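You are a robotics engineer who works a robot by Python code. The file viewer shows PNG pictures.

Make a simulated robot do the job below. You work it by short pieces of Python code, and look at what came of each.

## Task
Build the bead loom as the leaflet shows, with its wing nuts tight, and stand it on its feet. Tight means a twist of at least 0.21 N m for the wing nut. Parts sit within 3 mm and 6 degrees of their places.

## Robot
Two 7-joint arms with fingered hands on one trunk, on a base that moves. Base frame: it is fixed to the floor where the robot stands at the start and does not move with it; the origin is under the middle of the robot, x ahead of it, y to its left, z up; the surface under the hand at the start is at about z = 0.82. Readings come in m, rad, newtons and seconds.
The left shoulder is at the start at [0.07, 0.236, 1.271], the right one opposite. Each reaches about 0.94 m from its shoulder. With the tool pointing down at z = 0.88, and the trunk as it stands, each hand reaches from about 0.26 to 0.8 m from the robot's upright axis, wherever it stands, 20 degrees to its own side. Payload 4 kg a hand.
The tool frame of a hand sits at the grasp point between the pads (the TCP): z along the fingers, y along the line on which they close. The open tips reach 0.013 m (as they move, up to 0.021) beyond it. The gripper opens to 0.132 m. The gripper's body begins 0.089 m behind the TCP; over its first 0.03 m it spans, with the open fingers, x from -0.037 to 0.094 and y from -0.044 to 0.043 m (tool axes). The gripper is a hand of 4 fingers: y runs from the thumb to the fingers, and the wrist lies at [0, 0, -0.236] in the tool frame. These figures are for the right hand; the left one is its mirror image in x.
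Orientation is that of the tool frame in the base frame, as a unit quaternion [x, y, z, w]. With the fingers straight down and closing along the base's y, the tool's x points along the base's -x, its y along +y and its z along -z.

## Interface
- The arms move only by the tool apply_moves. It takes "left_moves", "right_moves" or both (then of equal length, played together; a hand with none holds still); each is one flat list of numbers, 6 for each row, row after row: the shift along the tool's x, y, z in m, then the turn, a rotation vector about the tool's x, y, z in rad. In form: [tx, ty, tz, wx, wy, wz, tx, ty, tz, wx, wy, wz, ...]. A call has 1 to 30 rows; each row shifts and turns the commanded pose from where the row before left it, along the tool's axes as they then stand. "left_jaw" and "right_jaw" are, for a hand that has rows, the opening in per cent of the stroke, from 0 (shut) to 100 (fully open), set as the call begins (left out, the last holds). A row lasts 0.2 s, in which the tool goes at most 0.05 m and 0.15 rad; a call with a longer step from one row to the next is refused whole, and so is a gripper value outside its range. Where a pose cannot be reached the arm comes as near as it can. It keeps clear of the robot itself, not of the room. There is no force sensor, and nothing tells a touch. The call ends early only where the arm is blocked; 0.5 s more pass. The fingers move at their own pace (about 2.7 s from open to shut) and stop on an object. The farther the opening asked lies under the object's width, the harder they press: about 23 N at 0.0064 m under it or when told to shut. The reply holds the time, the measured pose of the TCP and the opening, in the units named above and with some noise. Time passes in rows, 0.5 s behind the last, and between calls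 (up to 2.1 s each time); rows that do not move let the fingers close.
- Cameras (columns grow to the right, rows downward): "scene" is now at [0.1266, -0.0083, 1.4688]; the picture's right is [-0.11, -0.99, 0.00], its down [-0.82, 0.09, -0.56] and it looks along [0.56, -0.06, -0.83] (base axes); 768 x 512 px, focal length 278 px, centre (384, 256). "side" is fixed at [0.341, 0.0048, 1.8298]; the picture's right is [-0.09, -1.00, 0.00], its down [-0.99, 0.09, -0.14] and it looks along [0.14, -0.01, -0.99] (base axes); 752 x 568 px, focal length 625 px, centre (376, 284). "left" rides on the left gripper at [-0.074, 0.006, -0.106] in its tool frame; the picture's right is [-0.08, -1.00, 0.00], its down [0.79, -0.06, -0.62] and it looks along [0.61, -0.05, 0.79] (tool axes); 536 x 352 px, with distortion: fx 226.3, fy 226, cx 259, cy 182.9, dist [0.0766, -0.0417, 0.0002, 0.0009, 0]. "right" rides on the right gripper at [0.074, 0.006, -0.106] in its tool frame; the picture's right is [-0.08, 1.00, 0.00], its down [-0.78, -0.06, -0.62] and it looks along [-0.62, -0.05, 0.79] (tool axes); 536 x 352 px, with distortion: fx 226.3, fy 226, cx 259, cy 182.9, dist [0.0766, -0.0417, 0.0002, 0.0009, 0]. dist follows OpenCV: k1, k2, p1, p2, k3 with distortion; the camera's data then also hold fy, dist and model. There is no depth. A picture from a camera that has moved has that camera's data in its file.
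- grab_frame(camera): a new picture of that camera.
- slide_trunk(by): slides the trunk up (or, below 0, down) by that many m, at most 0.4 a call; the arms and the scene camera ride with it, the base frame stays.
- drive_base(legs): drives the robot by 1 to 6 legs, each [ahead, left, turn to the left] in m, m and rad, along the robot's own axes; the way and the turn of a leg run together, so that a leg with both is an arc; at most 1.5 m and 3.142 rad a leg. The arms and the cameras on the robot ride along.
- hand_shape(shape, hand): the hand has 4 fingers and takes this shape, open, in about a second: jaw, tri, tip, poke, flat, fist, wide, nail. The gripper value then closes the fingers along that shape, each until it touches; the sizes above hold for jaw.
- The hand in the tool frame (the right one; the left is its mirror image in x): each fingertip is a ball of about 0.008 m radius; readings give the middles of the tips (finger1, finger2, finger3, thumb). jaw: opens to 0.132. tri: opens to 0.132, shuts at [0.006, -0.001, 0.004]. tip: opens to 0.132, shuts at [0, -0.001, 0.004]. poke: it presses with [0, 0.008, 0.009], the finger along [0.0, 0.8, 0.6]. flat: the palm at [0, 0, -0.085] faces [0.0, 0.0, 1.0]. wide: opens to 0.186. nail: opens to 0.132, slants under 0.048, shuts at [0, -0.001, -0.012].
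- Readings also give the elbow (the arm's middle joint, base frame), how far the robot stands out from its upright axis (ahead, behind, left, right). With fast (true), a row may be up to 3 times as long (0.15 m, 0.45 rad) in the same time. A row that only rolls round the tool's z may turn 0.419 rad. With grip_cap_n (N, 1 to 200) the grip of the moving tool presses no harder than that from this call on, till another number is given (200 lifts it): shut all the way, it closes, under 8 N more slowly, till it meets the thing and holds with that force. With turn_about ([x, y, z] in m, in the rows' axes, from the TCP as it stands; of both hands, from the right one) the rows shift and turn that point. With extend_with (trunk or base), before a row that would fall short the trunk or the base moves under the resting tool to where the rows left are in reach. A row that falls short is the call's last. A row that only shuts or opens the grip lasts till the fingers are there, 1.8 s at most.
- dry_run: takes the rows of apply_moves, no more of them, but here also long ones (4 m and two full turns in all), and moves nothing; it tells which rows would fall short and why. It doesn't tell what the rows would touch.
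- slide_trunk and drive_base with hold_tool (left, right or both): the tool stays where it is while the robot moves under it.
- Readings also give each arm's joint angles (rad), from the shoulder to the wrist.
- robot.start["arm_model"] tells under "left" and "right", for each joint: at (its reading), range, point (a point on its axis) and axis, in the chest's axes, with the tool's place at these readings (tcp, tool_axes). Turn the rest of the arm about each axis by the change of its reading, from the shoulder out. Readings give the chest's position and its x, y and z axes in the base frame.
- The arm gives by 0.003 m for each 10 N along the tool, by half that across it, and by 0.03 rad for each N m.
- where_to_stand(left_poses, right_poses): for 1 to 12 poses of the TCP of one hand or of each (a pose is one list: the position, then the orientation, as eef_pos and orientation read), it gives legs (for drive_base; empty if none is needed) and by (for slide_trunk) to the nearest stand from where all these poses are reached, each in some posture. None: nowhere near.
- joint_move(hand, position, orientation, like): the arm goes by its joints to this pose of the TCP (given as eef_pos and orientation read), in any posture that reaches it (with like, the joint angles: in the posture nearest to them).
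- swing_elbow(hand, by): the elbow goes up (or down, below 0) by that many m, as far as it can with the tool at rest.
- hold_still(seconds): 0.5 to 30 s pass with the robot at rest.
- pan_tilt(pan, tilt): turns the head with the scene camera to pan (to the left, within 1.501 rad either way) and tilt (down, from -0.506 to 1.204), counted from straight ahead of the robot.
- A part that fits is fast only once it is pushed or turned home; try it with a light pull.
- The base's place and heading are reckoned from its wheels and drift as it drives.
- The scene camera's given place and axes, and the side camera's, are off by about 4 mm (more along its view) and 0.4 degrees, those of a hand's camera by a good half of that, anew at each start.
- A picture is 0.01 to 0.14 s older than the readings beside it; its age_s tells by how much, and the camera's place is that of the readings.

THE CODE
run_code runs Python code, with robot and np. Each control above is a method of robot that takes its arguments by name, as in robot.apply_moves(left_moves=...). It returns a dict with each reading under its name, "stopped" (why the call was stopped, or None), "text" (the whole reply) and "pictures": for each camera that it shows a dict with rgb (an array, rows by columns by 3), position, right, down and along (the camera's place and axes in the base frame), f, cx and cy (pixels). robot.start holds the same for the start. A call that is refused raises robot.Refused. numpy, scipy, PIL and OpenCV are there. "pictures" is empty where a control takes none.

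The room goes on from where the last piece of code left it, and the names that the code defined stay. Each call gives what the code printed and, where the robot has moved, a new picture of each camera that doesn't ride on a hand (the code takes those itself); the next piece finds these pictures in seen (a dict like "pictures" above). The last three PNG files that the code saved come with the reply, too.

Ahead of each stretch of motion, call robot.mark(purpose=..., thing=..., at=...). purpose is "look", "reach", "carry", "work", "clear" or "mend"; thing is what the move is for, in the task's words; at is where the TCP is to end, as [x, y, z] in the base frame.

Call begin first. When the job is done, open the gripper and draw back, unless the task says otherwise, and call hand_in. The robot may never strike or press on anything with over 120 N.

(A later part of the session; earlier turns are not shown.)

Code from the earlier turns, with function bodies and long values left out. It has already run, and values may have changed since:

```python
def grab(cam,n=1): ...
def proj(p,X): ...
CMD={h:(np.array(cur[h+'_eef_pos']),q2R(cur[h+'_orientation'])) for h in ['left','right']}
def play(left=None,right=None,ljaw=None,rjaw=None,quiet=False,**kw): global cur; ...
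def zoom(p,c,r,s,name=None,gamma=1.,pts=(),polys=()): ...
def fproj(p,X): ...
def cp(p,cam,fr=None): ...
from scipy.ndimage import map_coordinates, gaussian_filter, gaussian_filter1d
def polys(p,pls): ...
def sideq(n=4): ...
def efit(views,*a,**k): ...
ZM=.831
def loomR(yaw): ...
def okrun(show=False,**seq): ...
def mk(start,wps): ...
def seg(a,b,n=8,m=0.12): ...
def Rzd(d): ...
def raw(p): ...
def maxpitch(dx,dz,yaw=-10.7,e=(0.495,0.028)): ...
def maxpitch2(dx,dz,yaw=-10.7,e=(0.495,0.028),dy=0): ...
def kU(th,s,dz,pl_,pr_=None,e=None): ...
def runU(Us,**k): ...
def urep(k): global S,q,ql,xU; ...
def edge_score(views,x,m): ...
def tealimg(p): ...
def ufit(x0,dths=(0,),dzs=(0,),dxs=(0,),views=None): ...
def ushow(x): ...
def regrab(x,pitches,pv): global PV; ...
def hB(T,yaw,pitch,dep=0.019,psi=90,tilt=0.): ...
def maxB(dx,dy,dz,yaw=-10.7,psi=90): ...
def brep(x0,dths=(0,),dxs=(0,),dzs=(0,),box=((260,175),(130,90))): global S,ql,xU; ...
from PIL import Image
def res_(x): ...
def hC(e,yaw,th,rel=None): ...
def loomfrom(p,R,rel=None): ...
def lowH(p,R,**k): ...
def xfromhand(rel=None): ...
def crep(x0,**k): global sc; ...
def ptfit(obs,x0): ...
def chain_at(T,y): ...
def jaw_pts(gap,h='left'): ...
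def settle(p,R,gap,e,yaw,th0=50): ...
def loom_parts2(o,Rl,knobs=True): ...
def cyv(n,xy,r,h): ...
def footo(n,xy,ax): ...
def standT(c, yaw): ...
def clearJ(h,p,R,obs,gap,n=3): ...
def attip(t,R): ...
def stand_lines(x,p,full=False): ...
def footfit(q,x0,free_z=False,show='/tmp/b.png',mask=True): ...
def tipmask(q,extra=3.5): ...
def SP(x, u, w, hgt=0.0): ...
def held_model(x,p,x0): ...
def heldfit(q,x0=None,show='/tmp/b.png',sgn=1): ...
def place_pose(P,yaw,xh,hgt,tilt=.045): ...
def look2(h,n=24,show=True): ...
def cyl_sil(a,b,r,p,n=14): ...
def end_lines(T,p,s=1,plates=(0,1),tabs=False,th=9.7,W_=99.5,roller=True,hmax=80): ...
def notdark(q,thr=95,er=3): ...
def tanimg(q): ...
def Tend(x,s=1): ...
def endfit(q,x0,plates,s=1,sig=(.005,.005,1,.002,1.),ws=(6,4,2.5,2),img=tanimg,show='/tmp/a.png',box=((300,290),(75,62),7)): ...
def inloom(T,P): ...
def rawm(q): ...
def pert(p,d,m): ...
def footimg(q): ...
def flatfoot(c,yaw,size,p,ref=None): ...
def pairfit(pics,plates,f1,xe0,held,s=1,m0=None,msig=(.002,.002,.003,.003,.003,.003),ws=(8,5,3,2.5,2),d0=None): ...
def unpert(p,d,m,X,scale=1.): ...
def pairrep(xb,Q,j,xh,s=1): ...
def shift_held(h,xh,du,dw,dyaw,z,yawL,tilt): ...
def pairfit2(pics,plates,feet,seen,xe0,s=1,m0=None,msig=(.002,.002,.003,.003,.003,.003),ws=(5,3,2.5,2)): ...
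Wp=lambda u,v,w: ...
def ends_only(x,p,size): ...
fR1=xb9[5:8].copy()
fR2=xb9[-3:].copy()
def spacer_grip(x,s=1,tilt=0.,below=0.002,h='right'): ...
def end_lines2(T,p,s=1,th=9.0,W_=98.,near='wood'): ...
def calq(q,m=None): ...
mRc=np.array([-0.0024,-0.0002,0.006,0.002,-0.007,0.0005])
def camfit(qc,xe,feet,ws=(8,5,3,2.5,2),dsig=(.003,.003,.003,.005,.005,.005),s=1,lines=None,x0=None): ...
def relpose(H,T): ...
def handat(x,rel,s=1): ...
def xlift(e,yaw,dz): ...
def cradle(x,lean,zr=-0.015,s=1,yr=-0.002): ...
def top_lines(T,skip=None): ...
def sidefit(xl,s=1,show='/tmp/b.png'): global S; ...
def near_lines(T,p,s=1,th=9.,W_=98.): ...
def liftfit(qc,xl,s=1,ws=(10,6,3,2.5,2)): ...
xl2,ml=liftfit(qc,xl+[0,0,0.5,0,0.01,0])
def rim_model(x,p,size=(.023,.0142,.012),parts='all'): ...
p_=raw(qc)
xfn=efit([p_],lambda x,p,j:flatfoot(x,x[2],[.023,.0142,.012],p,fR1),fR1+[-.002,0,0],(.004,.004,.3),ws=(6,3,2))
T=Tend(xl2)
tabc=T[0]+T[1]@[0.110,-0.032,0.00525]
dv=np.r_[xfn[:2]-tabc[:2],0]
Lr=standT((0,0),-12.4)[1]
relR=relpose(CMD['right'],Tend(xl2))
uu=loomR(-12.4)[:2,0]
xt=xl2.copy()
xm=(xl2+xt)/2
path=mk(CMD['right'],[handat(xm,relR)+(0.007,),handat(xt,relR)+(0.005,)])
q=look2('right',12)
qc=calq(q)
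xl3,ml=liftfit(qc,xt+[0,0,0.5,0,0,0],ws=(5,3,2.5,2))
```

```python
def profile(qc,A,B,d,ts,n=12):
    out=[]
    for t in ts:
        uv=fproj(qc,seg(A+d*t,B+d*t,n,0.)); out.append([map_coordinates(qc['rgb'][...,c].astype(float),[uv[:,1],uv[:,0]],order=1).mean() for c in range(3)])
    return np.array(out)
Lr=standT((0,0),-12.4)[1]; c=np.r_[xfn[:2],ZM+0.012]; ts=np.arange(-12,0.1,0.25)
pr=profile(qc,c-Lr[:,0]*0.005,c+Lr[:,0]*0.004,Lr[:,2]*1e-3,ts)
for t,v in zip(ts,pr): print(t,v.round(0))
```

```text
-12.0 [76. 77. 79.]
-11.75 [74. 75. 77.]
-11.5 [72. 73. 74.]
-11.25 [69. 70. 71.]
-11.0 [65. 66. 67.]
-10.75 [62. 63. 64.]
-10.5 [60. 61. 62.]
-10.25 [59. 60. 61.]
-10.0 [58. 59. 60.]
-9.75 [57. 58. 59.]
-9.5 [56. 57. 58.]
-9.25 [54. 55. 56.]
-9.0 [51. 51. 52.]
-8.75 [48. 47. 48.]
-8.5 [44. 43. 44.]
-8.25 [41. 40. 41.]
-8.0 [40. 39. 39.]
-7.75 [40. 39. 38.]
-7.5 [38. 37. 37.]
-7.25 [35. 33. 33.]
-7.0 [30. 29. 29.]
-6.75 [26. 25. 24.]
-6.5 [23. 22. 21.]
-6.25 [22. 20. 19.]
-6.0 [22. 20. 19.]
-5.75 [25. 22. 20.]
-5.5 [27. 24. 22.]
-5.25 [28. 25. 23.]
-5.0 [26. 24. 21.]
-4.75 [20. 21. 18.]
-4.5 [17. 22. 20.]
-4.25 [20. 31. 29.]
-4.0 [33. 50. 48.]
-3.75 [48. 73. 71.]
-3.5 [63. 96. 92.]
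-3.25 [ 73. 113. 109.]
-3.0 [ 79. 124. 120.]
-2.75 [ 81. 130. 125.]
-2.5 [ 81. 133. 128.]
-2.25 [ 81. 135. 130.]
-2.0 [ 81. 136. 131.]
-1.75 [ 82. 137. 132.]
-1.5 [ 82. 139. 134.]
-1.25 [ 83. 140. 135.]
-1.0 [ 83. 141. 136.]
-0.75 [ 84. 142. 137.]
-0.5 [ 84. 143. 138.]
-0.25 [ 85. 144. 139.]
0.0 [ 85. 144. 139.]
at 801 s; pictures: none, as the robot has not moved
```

```python
def lower(xl,dz,du=0,dw=0,h='right',s=1,rows=2):
    rel=relpose(CMD[h],Tend(xl,s)); xt=xl.copy(); L_=standT((0,0),xl[2])[1]
    xt[:2]+=(L_[:2,0]*s*(du+dz*-0.19)+L_[:2,2]*dw)*1e-3; xt[3]+=dz*1e-3; xt[4]+=dz*1e-3/0.241
    return [handat(xl+(xt-xl)*k/rows,rel,s) for k in range(1,rows+1)],xt
def tabrep(h='right',s=1,xt=None,foot=None,box=((240,62),(45,25)),side=False):
    global q,qc
    q=look2(h,12); qc=calq(q,mRc if h=='right' else mLc); x,ml=liftfit(qc,xt,s,ws=(5,3,2.5,2))
    L_=standT((0,0),x[2])[1]; c=np.r_[foot[:2],ZM+0.012]; ts=np.arange(-10,-1.9,0.25)
    pr=profile(qc,c-L_[:,0]*0.005,c+L_[:,0]*0.004,L_[:,2]*1e-3,ts); print('G',' '.join('%g:%d'%(t,v) for t,v in zip(ts,pr[:,1])))
    T=Tend(x,s); print('tab heights',[round((T[0]+T[1]@np.array([s*u,-32,5])*1e-3)[2]*1e3-ZM*1e3,1) for u in (101,119)])
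    zoom(qc,box[0],box[1],14,'/tmp/a.png',gamma=0.7)
    return x
path,xt=lower(xl3,-3.0,du=-0.3)
play(right=path)
xl4=tabrep(xt=xt,foot=xfn)
```

```text
right t=801.6 pos [ 0.42   -0.1349  0.8644] err mm [-0.5  0.8 -0.9] rot mrad [ 1.5 -1.3  5.6] open 0.0 q [1.721, 0.661, -2.084, 2.142, -1.019, -0.136, -1.501]
  psi 166.63 tcp [ 0.4207 -0.1368  0.8646] pos err [ 0.16 -1.12 -0.69] rot err [-0.3 -1.7  5.1] tips [-0.4  5.8  4.5 -0.7 -9.6  3.7]
efit [  0.4202  -0.1372 -12.3294   0.0128   0.0543   0.0002] sd [ 0.04  0.07 37.55  0.05  0.92  0.53] rms px 0.23
G -10:63 -9.75:61 -9.5:60 -9.25:59 -9:57 -8.75:55 -8.5:52 -8.25:48 -8:44 -7.75:43 -7.5:43 -7.25:42 -7:40 -6.75:35 -6.5:28 -6.25:21 -6:18 -5.75:16 -5.5:17 -5.25:19 -5:21 -4.75:26 -4.5:34 -4.25:50 -4:70 -3.75:91 -3.5:107 -3.25:118 -3:125 -2.75:128 -2.5:131 -2.25:133 -2:135
tab heights [np.float64(11.7), np.float64(12.7)]
at 802 s; pictures: scene, side, a.png
```

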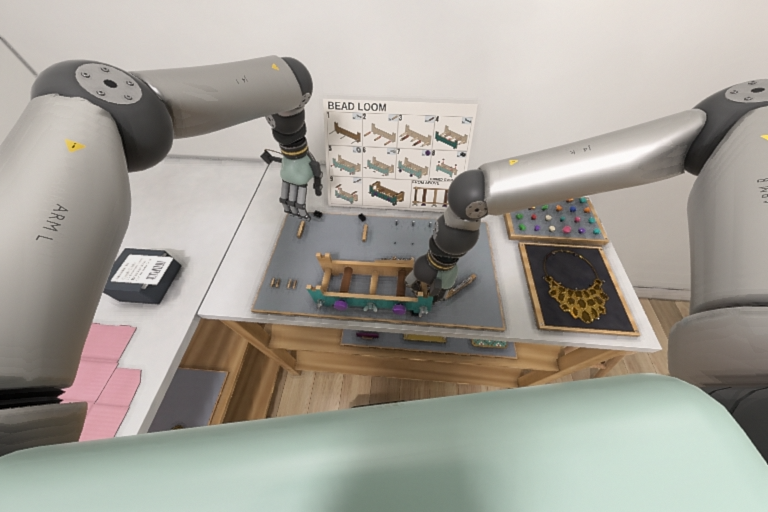

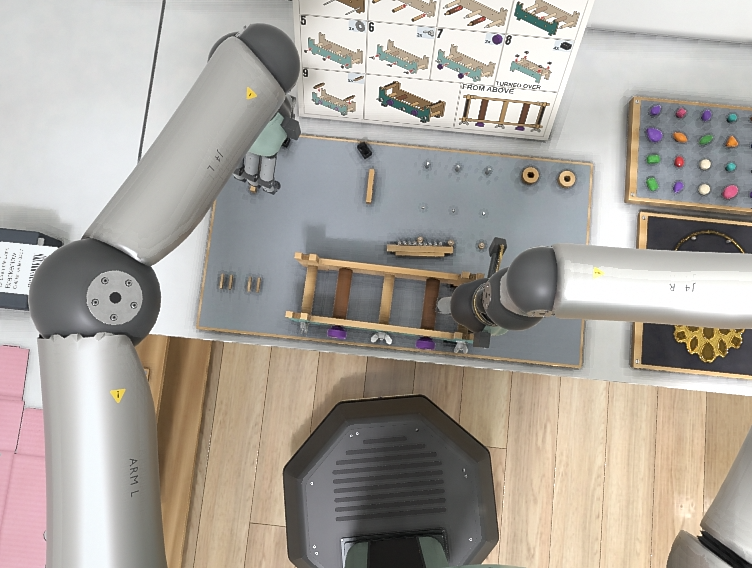

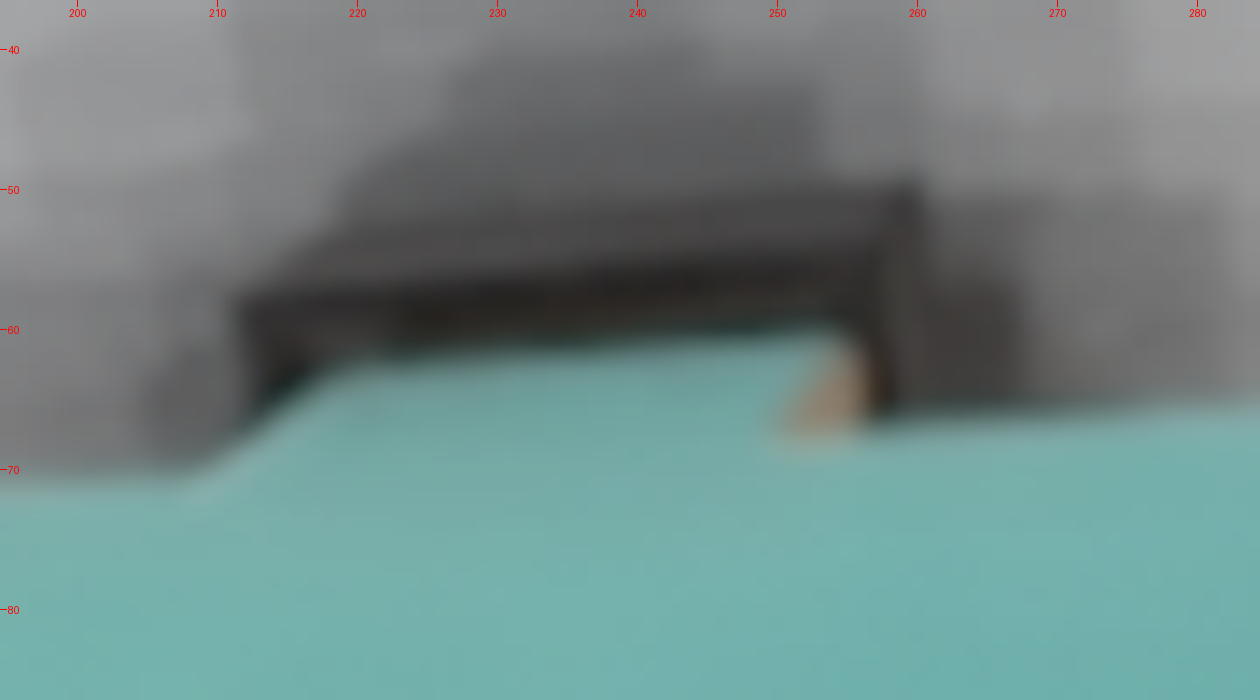

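```python
path,xt=lower(xl4,-5.0,rows=4)
play(right=path)
xl5=tabrep(xt=xt,foot=xfn)
sc=cp(grab('scene',6),'scene'); c=np.ravel(proj(sc,np.r_[fR2[:2],ZM+.01]))[:2]
zoom(sc,tuple(c.round().astype(int)),(25,18),22,'/tmp/b.png',gamma=0.6)
```

```text
right t=802.7 pos [ 0.4197 -0.1356  0.8609] err mm [-0.6  0.8  0.6] rot mrad [3.4 2.5 5.7] open 0.0 q [1.707, 0.684, -2.087, 2.136, -0.993, -0.141, -1.534]
  psi 166.61 tcp [ 0.4221 -0.1378  0.8601] pos err [ 1.73 -1.42 -0.17] rot err [2.7 4.1 5.9] tips [ 0.2  6.2  6.1 -0.2 -7.6  3.1]
efit [  0.4207  -0.1372 -12.3912   0.0073   0.0247   0.0132] sd [ 0.07  0.1  56.6   0.19  2.27  1.3 ] rms px 0.58
G -10:56 -9.75:52 -9.5:48 -9.25:45 -9:44 -8.75:45 -8.5:46 -8.25:46 -8:43 -7.75:37 -7.5:29 -7.25:23 -7:19 -6.75:18 -6.5:19 -6.25:23 -6:33 -5.75:49 -5.5:68 -5.25:86 -5:100 -4.75:109 -4.5:115 -4.25:118 -4:121 -3.75:124 -3.5:128 -3.25:131 -3:134 -2.75:136 -2.5:138 -2.25:139 -2:141
tab heights [np.float64(7.4), np.float64(7.9)]
at 803 s; pictures: scene, side, a.png, b.png
```

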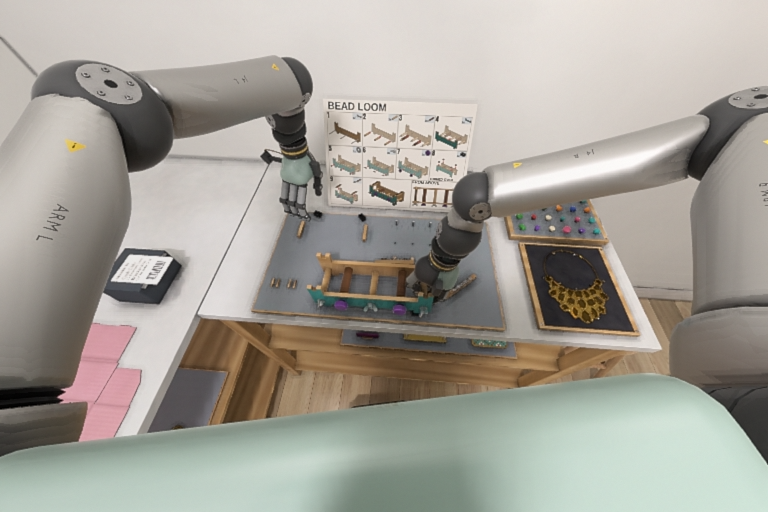

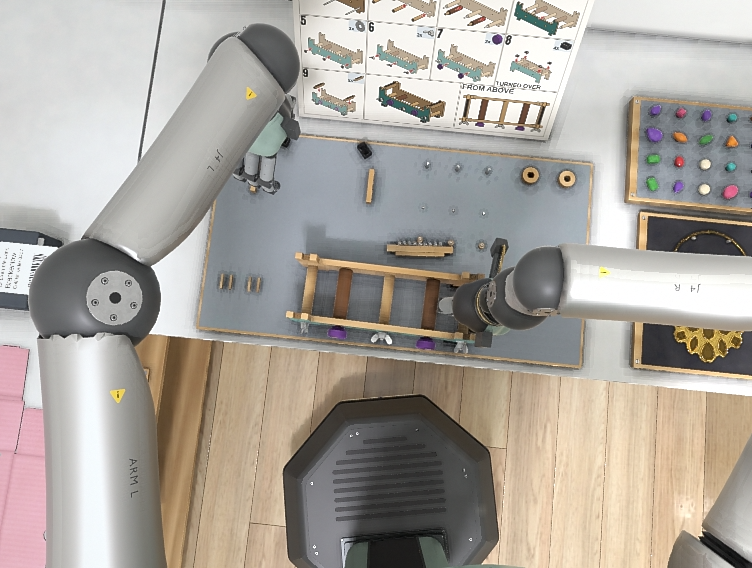

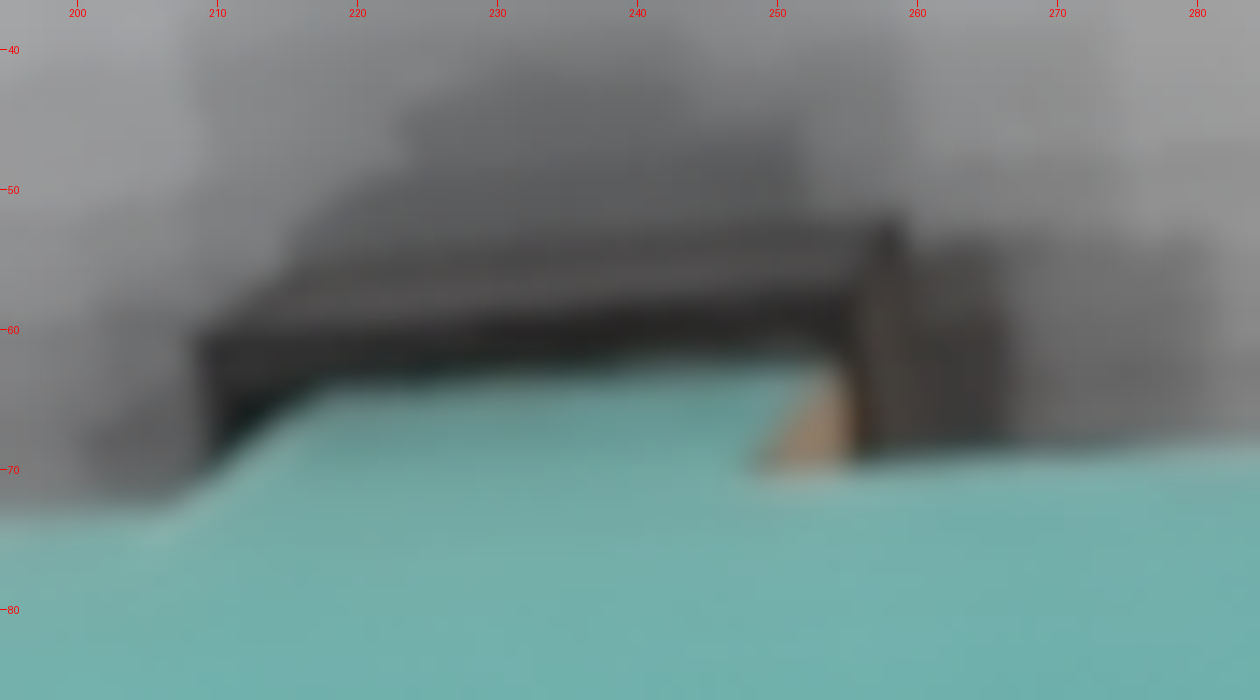

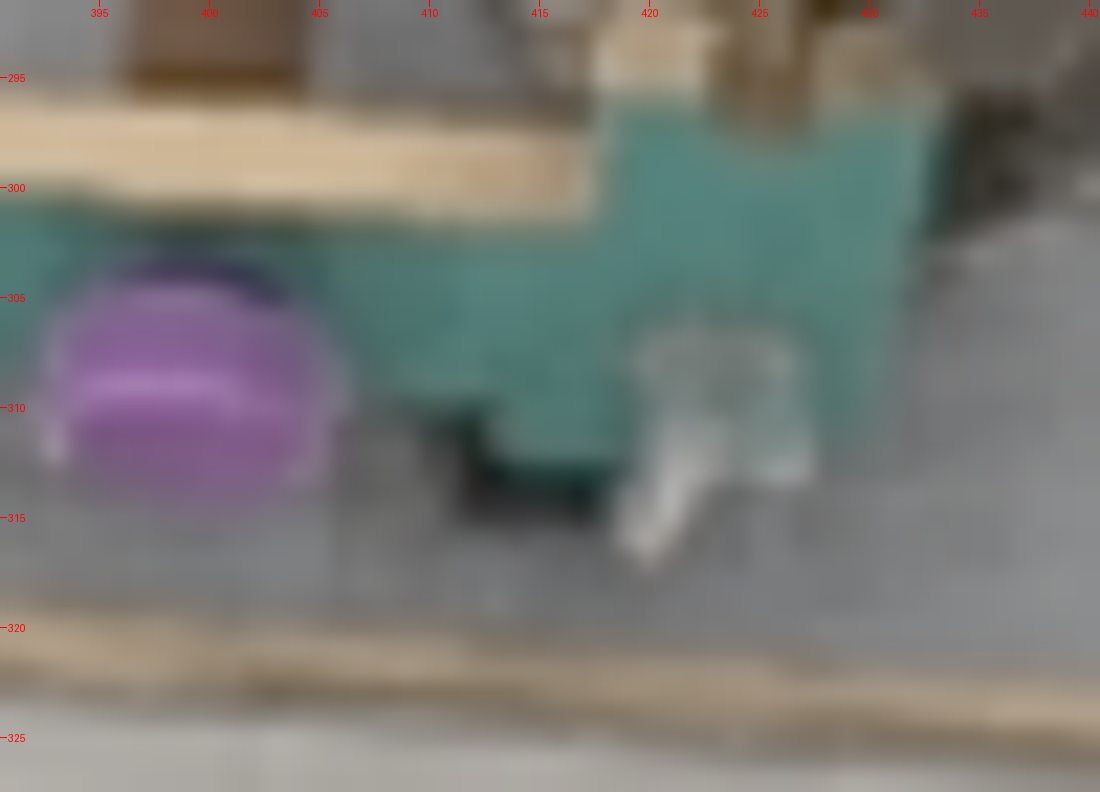

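```python
for dz0 in (0.013,0.010):
    x,ml=liftfit(qc,np.r_[xl4[:3],dz0,dz0/0.241,0],ws=(10,6,3,2.5,2))
xl5=x
zoom(qc,(230,176),(200,176),3,'/tmp/a.png',gamma=0.8,polys=polys(qc,ml(xl5,qc,0)))
S=sideq(6); c=np.ravel(proj(S,np.r_[fR2[:2],ZM+.01]))[:2]
zoom(S,tuple(c.round().astype(int)),(22,14),24,'/tmp/b.png',gamma=0.6)
ql=look2('left',6); Image.fromarray(ql['rgb']).resize((1608,1056)).save('/tmp/c.png')
```

```text
efit [  0.4215  -0.1392 -12.1294   0.0131   0.0769   0.012 ] sd [ 0.06  0.09 50.35  0.08  1.37  1.01] rms px 0.65
efit [  0.4213  -0.138  -12.2835   0.0113   0.0451  -0.0008] sd [ 0.04  0.08 41.77  0.04  0.89  0.53] rms px 0.29
  psi 61.96 tcp [0.675  0.1322 0.9424] pos err [ 0.03  2.21 -2.59] rot err [ 0.9  2.6 -0.7] tips [  0.1  45.7   4.3  -0.5 -47.5   4.3]
at 803 s; pictures: a.png, b.png, c.png
```

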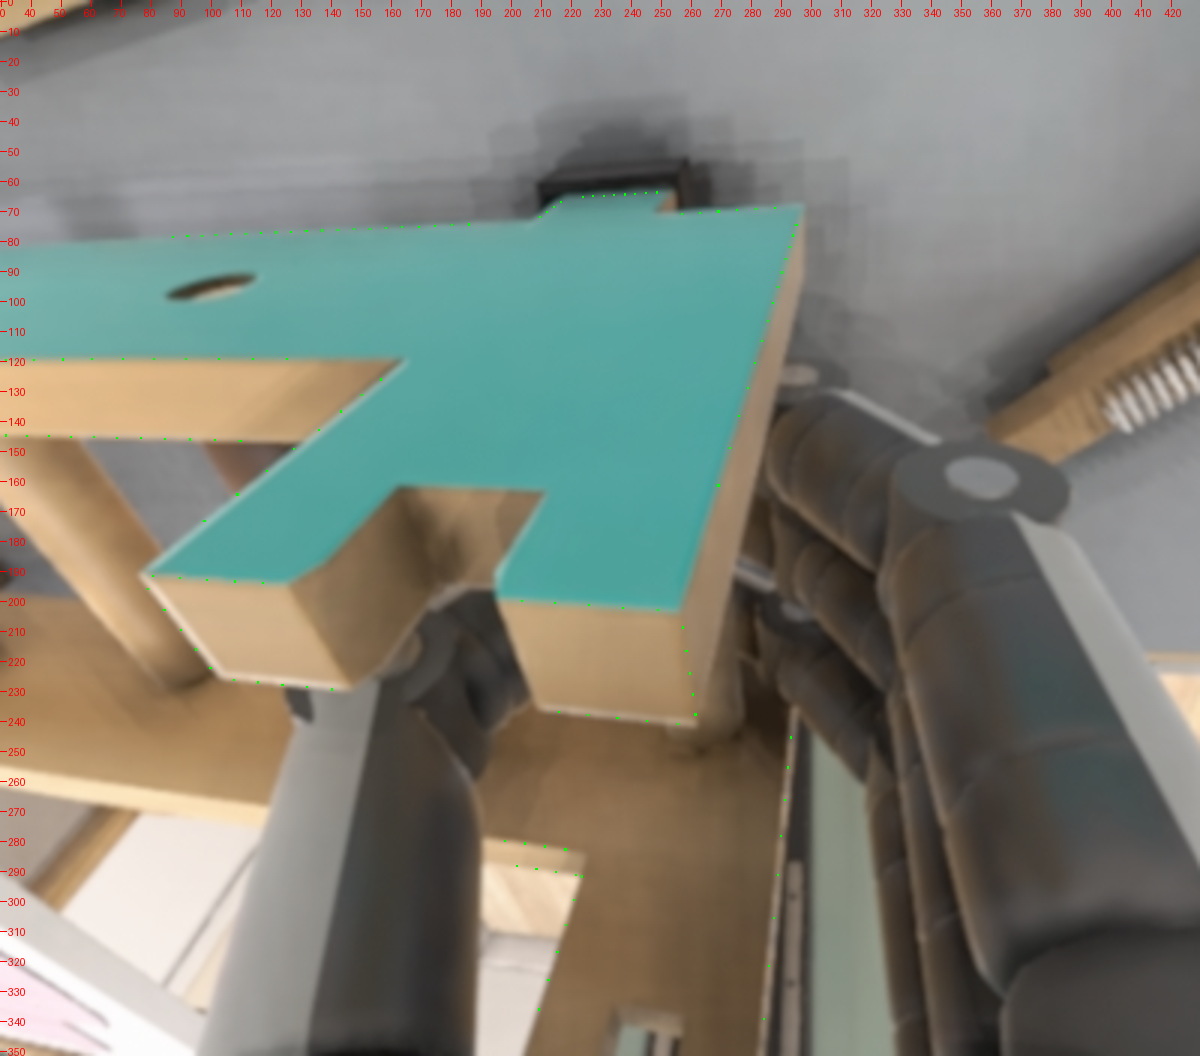

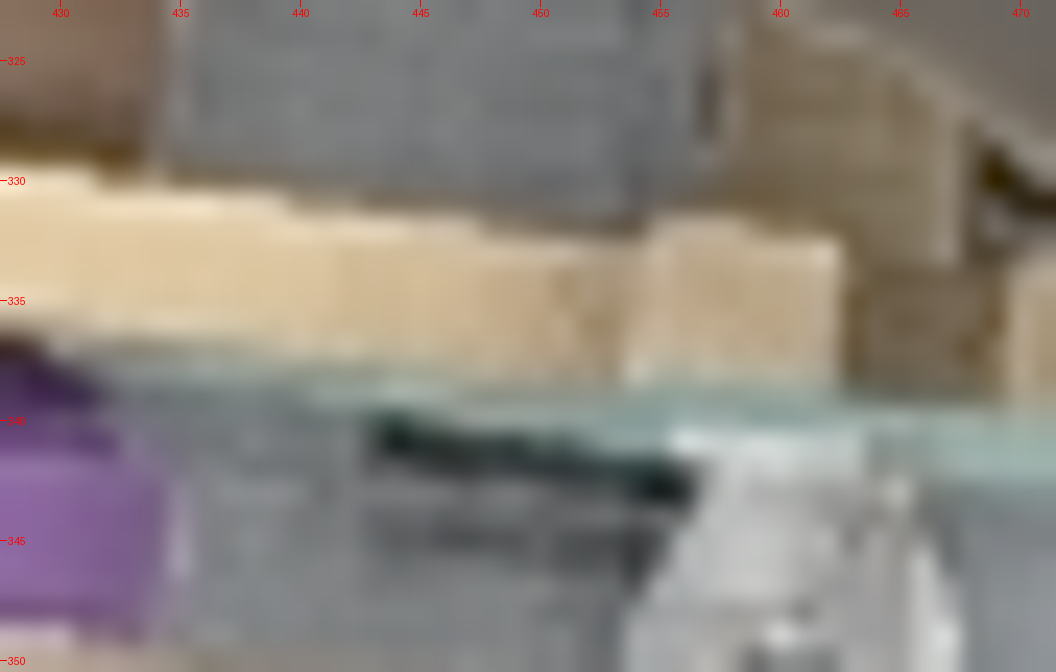

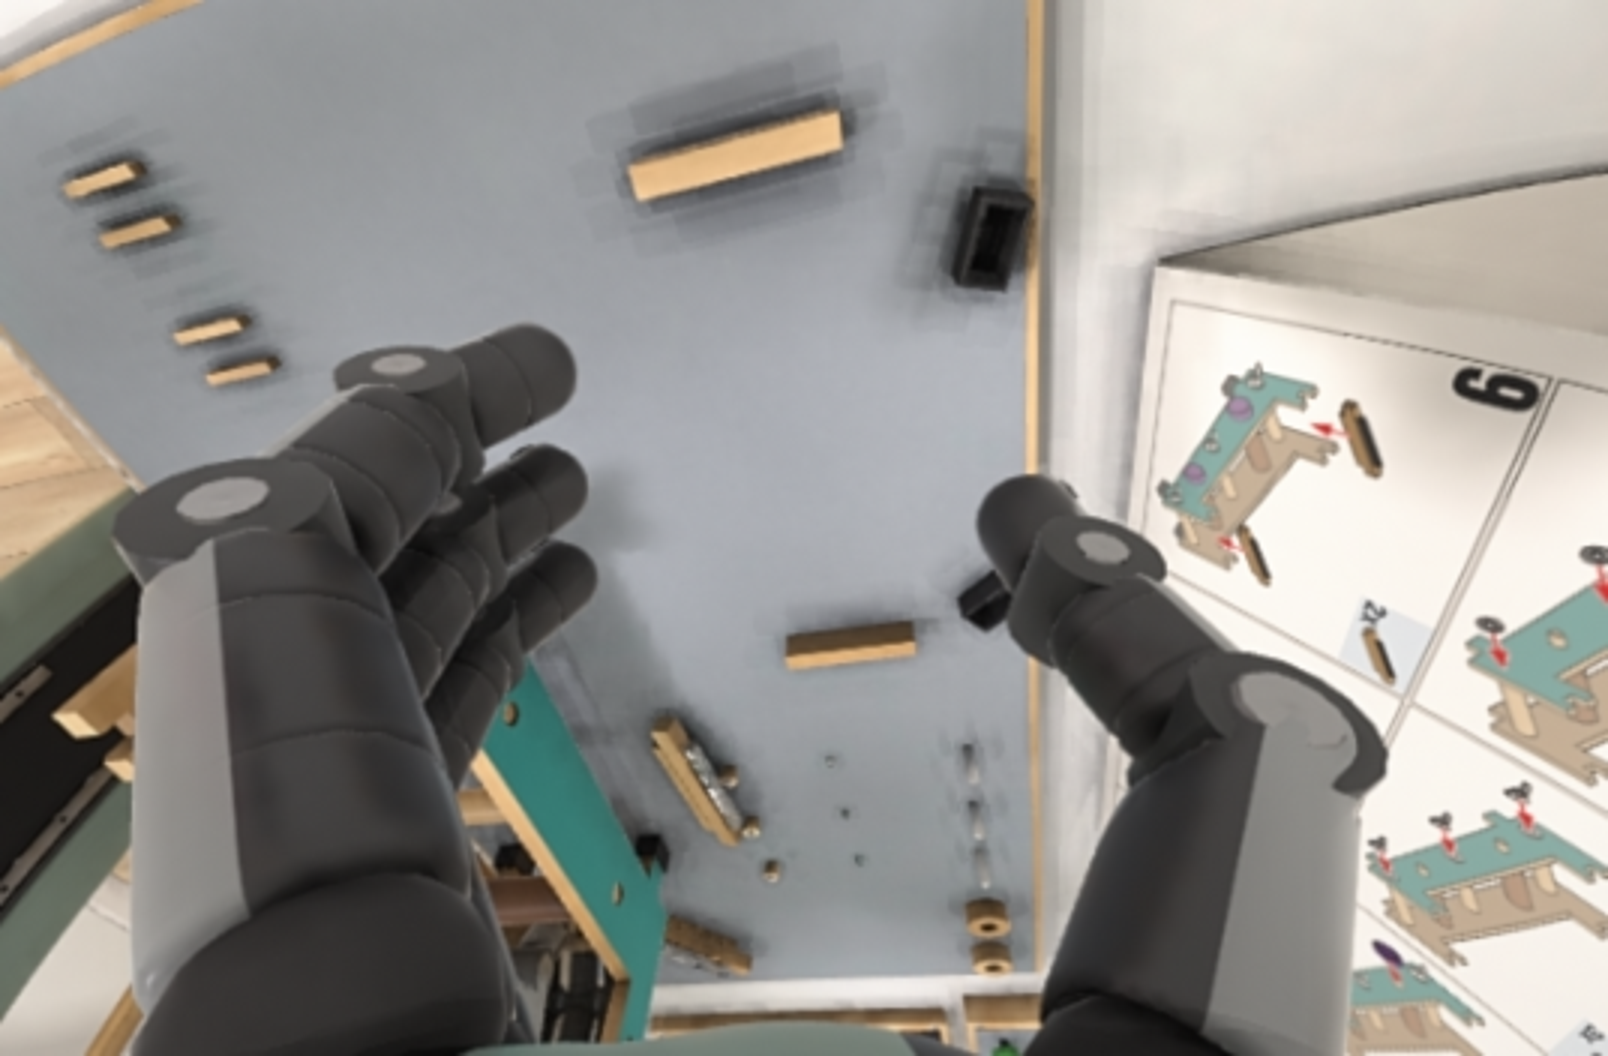

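```python
path,xt=lower(np.r_[xl4[:3],xl4[3]-0.005,xl4[4]-0.005/0.241,0],4.7,rows=2)
L_=standT((0,0),-12.35)[1]; p,R=path[-1]
path+=[(p+L_[:,2]*0.0004-L_[:,0]*0.0004,R)]
play(right=path)
xl6=tabrep(xt=xl4,foot=xfn)
```

```text
right t=803.6 pos [ 0.4209 -0.1351  0.8629] err mm [ 0.7  0.1 -2.1] rot mrad [4.7 2.6 3.9] open 0.0 q [1.716, 0.665, -2.08, 2.136, -1.016, -0.133, -1.51]
  psi 166.58 tcp [ 0.4203 -0.1344  0.8631] pos err [ 0.14  0.82 -1.9 ] rot err [3.9 1.8 4.9] tips [ 0.7  4.5  6.5 -0.2 -7.6  3.1]
efit [  0.4196  -0.1351 -12.6362   0.013    0.0531   0.0014] sd [ 0.04  0.07 38.34  0.04  1.03  0.53] rms px 0.30
G -10:63 -9.75:61 -9.5:60 -9.25:59 -9:58 -8.75:57 -8.5:54 -8.25:50 -8:46 -7.75:42 -7.5:40 -7.25:39 -7:39 -6.75:37 -6.5:33 -6.25:28 -6:23 -5.75:20 -5.5:19 -5.25:18 -5:20 -4.75:22 -4.5:22 -4.25:21 -4:18 -3.75:21 -3.5:31 -3.25:50 -3:72 -2.75:92 -2.5:107 -2.25:116 -2:121
tab heights [np.float64(12.0), np.float64(13.0)]
at 804 s; pictures: scene, side, a.png
```

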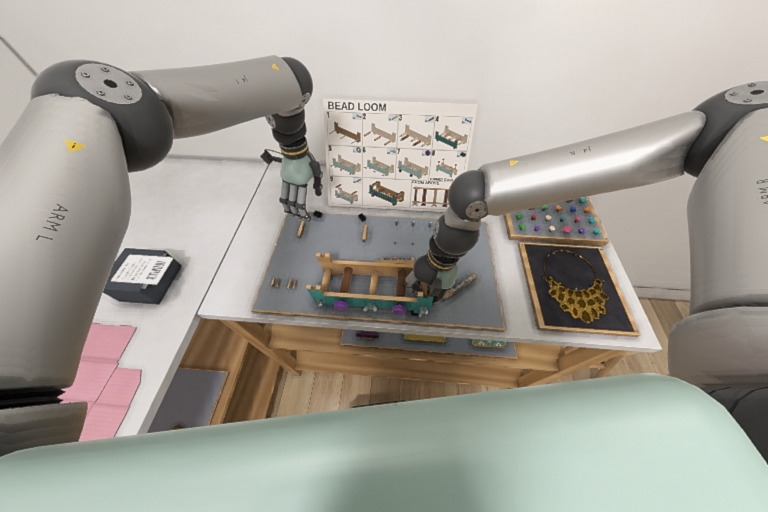

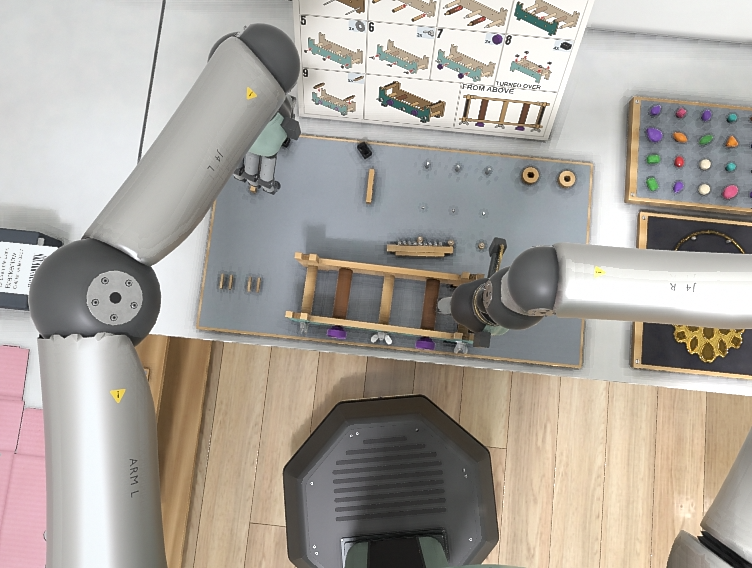

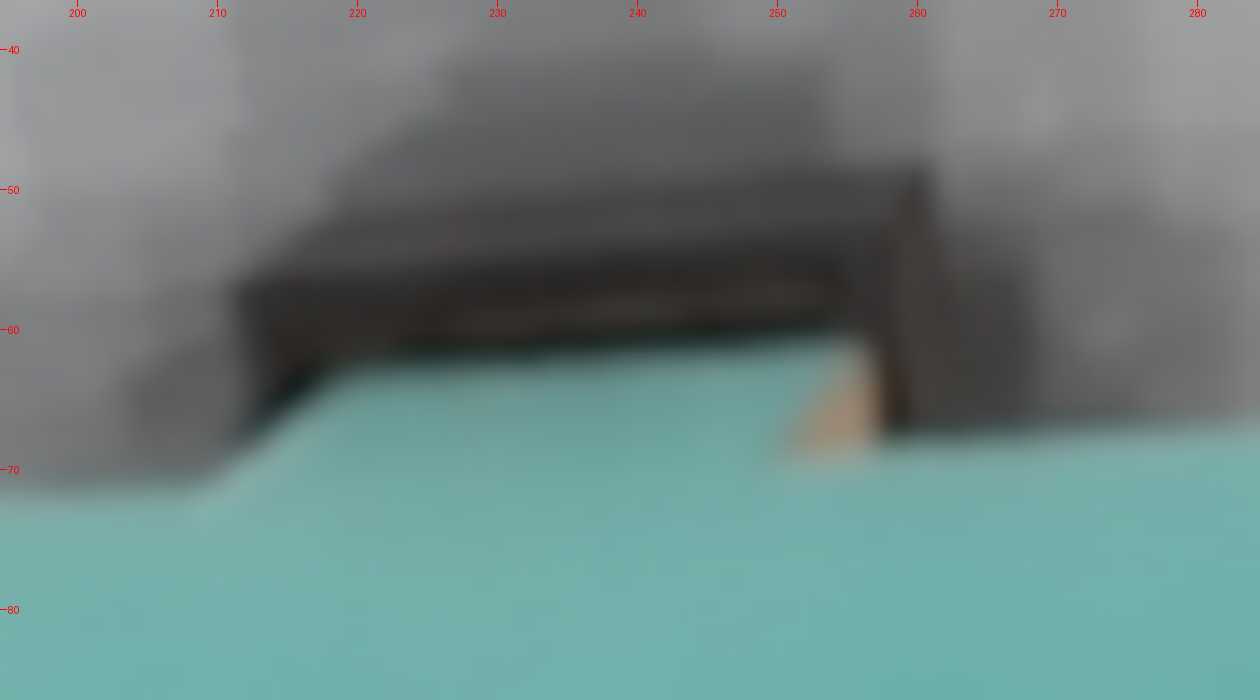

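```python
path,xt=lower(xl6,-4.0,du=-0.2,rows=4)
path=[(p-L_[:,0]*0.00045,R) for p,R in path]
play(right=path)
xl7=tabrep(xt=xt,foot=xfn)
x,ml=liftfit(qc,np.r_[xl6[:3],0.0113,0.045,0],ws=(6,3,2.5,2))
```

```text
right t=804.8 pos [ 0.4196 -0.1335  0.8593] err mm [-0.6  1.7 -1.7] rot mrad [-2.3 -1.2  7.6] open 0.0 q [1.705, 0.672, -2.084, 2.138, -1.002, -0.148, -1.522]
  psi 166.7 tcp [ 0.4216 -0.1353  0.8593] pos err [ 1.4  -0.16 -1.62] rot err [-3.  -1.5  6.3] tips [-0.1  4.6  5.3  0.  -6.2  3.5]
efit [  0.4206  -0.1369 -12.4821   0.0103   0.0455   0.0002] sd [ 0.04  0.07 36.84  0.04  0.97  0.53] rms px 0.25
G -10:56 -9.75:54 -9.5:51 -9.25:47 -9:44 -8.75:43 -8.5:43 -8.25:44 -8:43 -7.75:38 -7.5:31 -7.25:24 -7:19 -6.75:17 -6.5:17 -6.25:18 -6:21 -5.75:25 -5.5:30 -5.25:40 -5:56 -4.75:74 -4.5:91 -4.25:102 -4:110 -3.75:114 -3.5:117 -3.25:121 -3:124 -2.75:127 -2.5:129 -2.25:132 -2:134
tab heights [np.float64(9.4), np.float64(10.2)]
efit [  0.4207  -0.1374 -12.4278   0.0111   0.0617   0.0066] sd [ 0.05  0.08 43.1   0.06  1.87  0.71] rms px 0.39
at 805 s; pictures: scene, side, a.png
```

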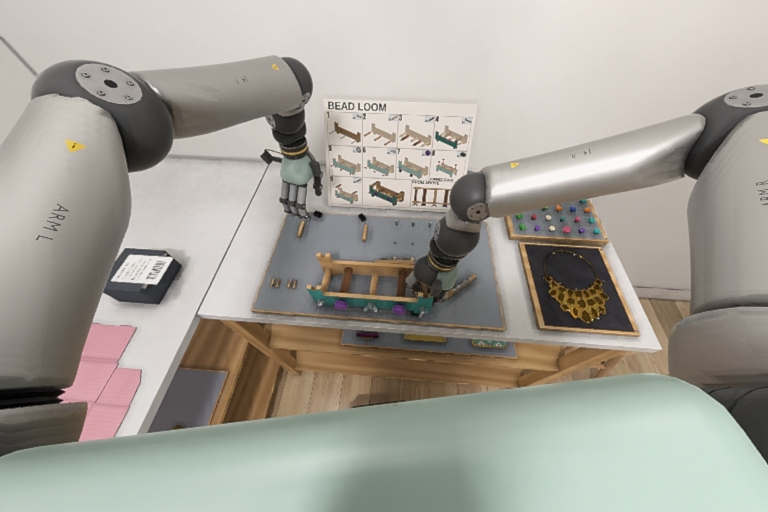

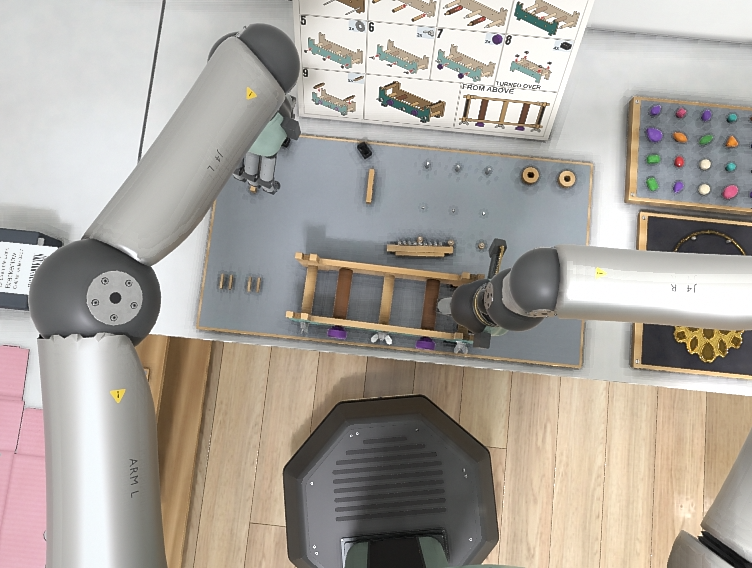

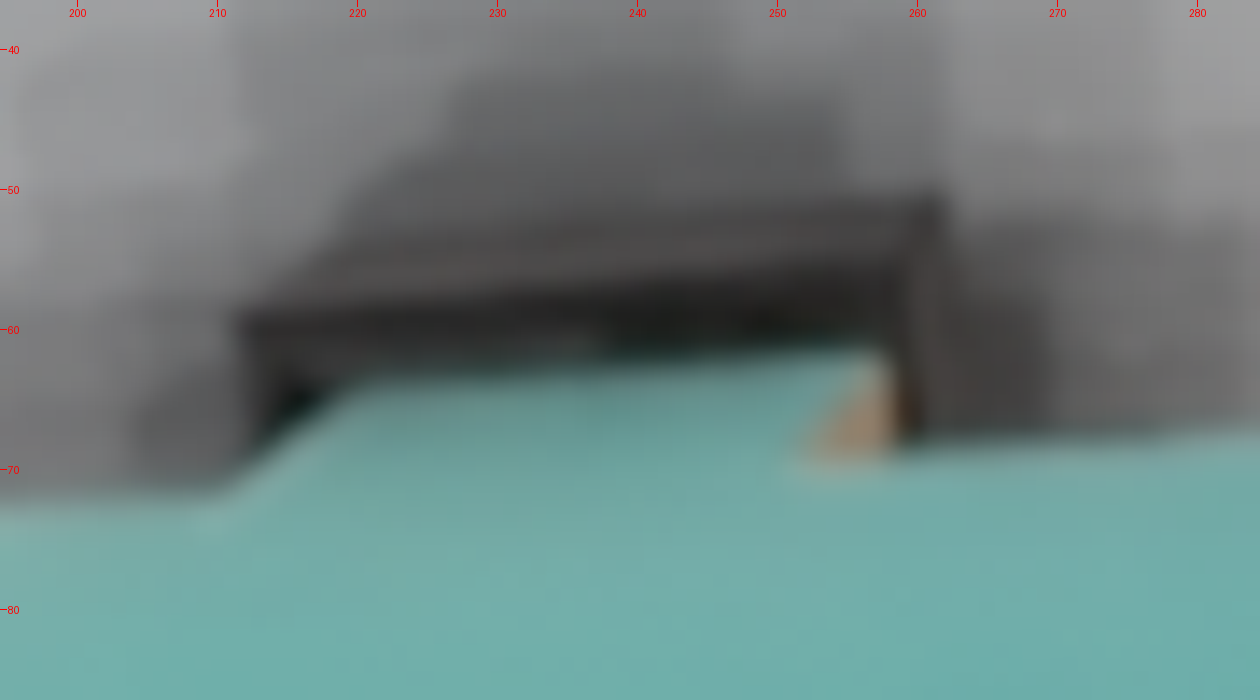

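```python
p,R=CMD['right']
pre=[(p-L_[:,0]*0.0005+[0,0,0.0003],R),(p-L_[:,0]*0.001,R)]
path,xt=lower(xl7,-4.0,du=-0.3,rows=4)
path=pre+[(p_-L_[:,0]*0.001,R_) for p_,R_ in path]
play(right=path)
xl8=tabrep(xt=xt,foot=xfn)
x,ml=liftfit(qc,np.r_[xl7[:3],0.0103,0.045,0],ws=(8,5,3,2.5,2))
```

```text
right t=806.3 pos [ 0.4201 -0.1355  0.8555] err mm [-0.2 -1.1 -1.5] rot mrad [-0.6  0.3  5.5] open 0.0 q [1.693, 0.689, -2.086, 2.133, -0.979, -0.154, -1.546]
  psi 166.56 tcp [ 0.421  -0.1344  0.8574] pos err [0.7  0.01 0.41] rot err [-0.3  1.1  4.4] tips [-0.1  4.6  5.3  0.  -6.2  3.5]
efit [  0.4188  -0.1358 -12.6981   0.0069   0.0337  -0.0264] sd [ 0.05  0.07 41.97  0.08  1.27  0.85] rms px 0.32
G -10:65 -9.75:63 -9.5:61 -9.25:60 -9:60 -8.75:59 -8.5:57 -8.25:54 -8:50 -7.75:47 -7.5:46 -7.25:46 -7:47 -6.75:48 -6.5:45 -6.25:39 -6:31 -5.75:25 -5.5:21 -5.25:20 -5:19 -4.75:18 -4.5:18 -4.25:20 -4:28 -3.75:43 -3.5:62 -3.25:81 -3:97 -2.75:108 -2.5:114 -2.25:119 -2:122
tab heights [np.float64(5.1), np.float64(5.7)]
efit [  0.4198  -0.136  -12.6301   0.0125   0.0396   0.001 ] sd [ 0.04  0.07 41.4   0.04  1.23  0.52] rms px 0.40
at 806 s; pictures: scene, side, a.png
```

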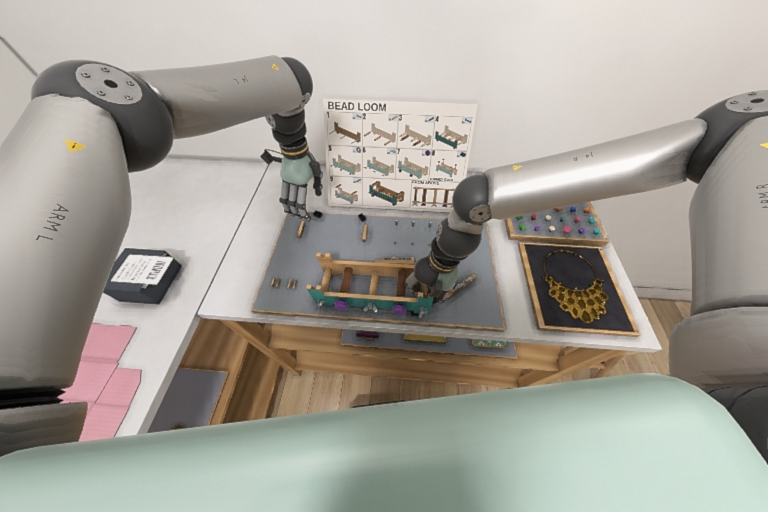

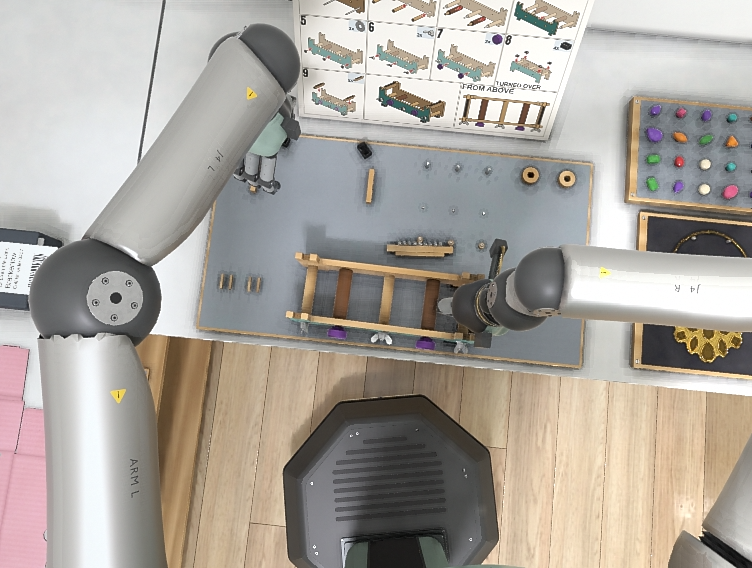

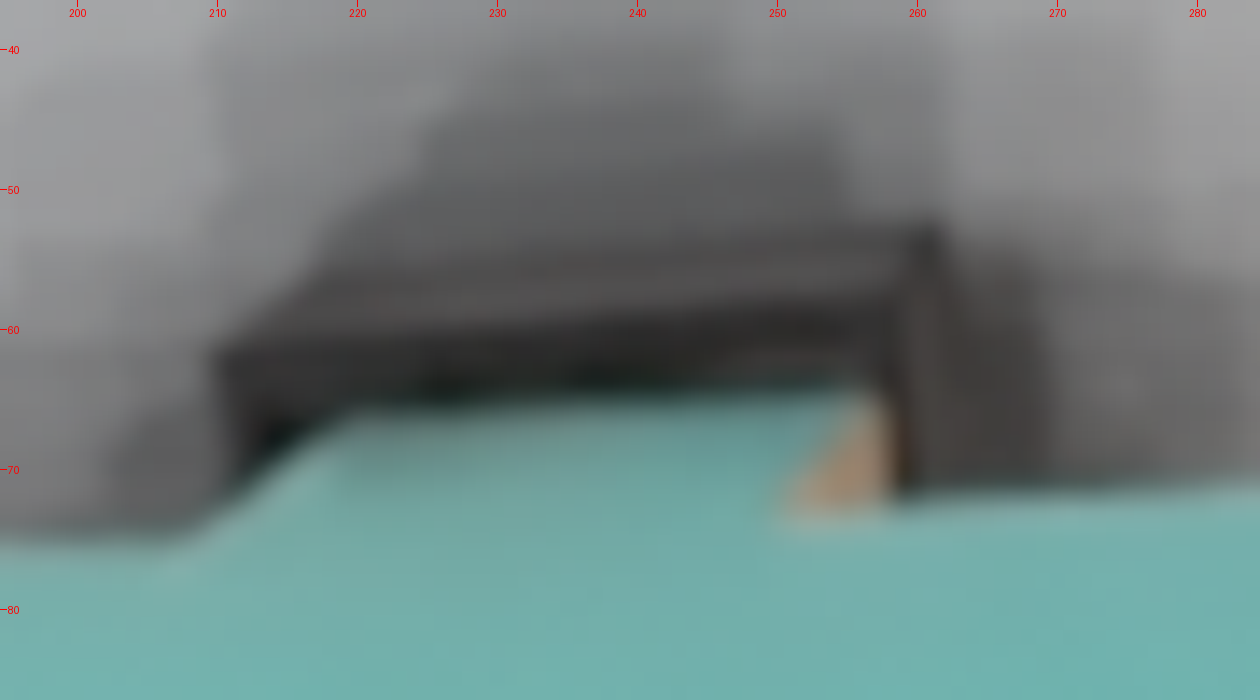

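```python
p0,R0=CMD['right']; print(p0)
xb_=np.r_[xl7[:3],xl7[3]-0.004,xl7[4]-0.004/0.241,0]
def upose(dz,du,dw=0):
    pl,_=lower(xb_,dz,rows=1); p,R=pl[0]; return p+L_[:,0]*du*1e-3+L_[:,2]*dw*1e-3,R
path=[upose(3,0),upose(5.3,0),upose(5.3,-1.2),upose(5.0,-2.0),upose(4.2,-2.0),upose(3.5,-2.0),upose(3.3,-2.6),upose(3.1,-3.2),upose(2.0,-3.3),upose(0.5,-3.3),upose(-1,-3.3)]
play(right=path)
xl9=tabrep(xt=np.r_[xl7[:2]-L_[:2,0]*0.003,xl7[2],0.006,0.026,0],foot=xfn)
```

```text
[ 0.4203 -0.1344  0.857 ]
right t=809.0 pos [ 0.4211 -0.1304  0.8543] err mm [ 0.1  0.9 -1.7] rot mrad [5.7 2.2 3.5] open 0.0 q [1.682, 0.681, -2.094, 2.122, -0.958, -0.162, -1.552]
  psi 166.62 tcp [ 0.422  -0.1306  0.8535] pos err [ 1.02  0.69 -2.48] rot err [4.  3.3 6. ] tips [-0.1  4.6  5.3  0.  -6.2  3.5]
efit [  0.4208  -0.1345 -12.2336   0.0041   0.0286   0.0062] sd [ 0.04  0.08 41.16  0.06  1.1   0.72] rms px 0.42
G -10:60 -9.75:59 -9.5:58 -9.25:57 -9:56 -8.75:52 -8.5:47 -8.25:43 -8:40 -7.75:39 -7.5:40 -7.25:42 -7:42 -6.75:38 -6.5:31 -6.25:25 -6:21 -5.75:19 -5.5:18 -5.25:19 -5:26 -4.75:40 -4.5:56 -4.25:71 -4:82 -3.75:91 -3.5:97 -3.25:102 -3:108 -2.75:114 -2.5:120 -2.25:125 -2:130
tab heights [np.float64(3.8), np.float64(4.3)]
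at 809 s; pictures: scene, side, a.png
```

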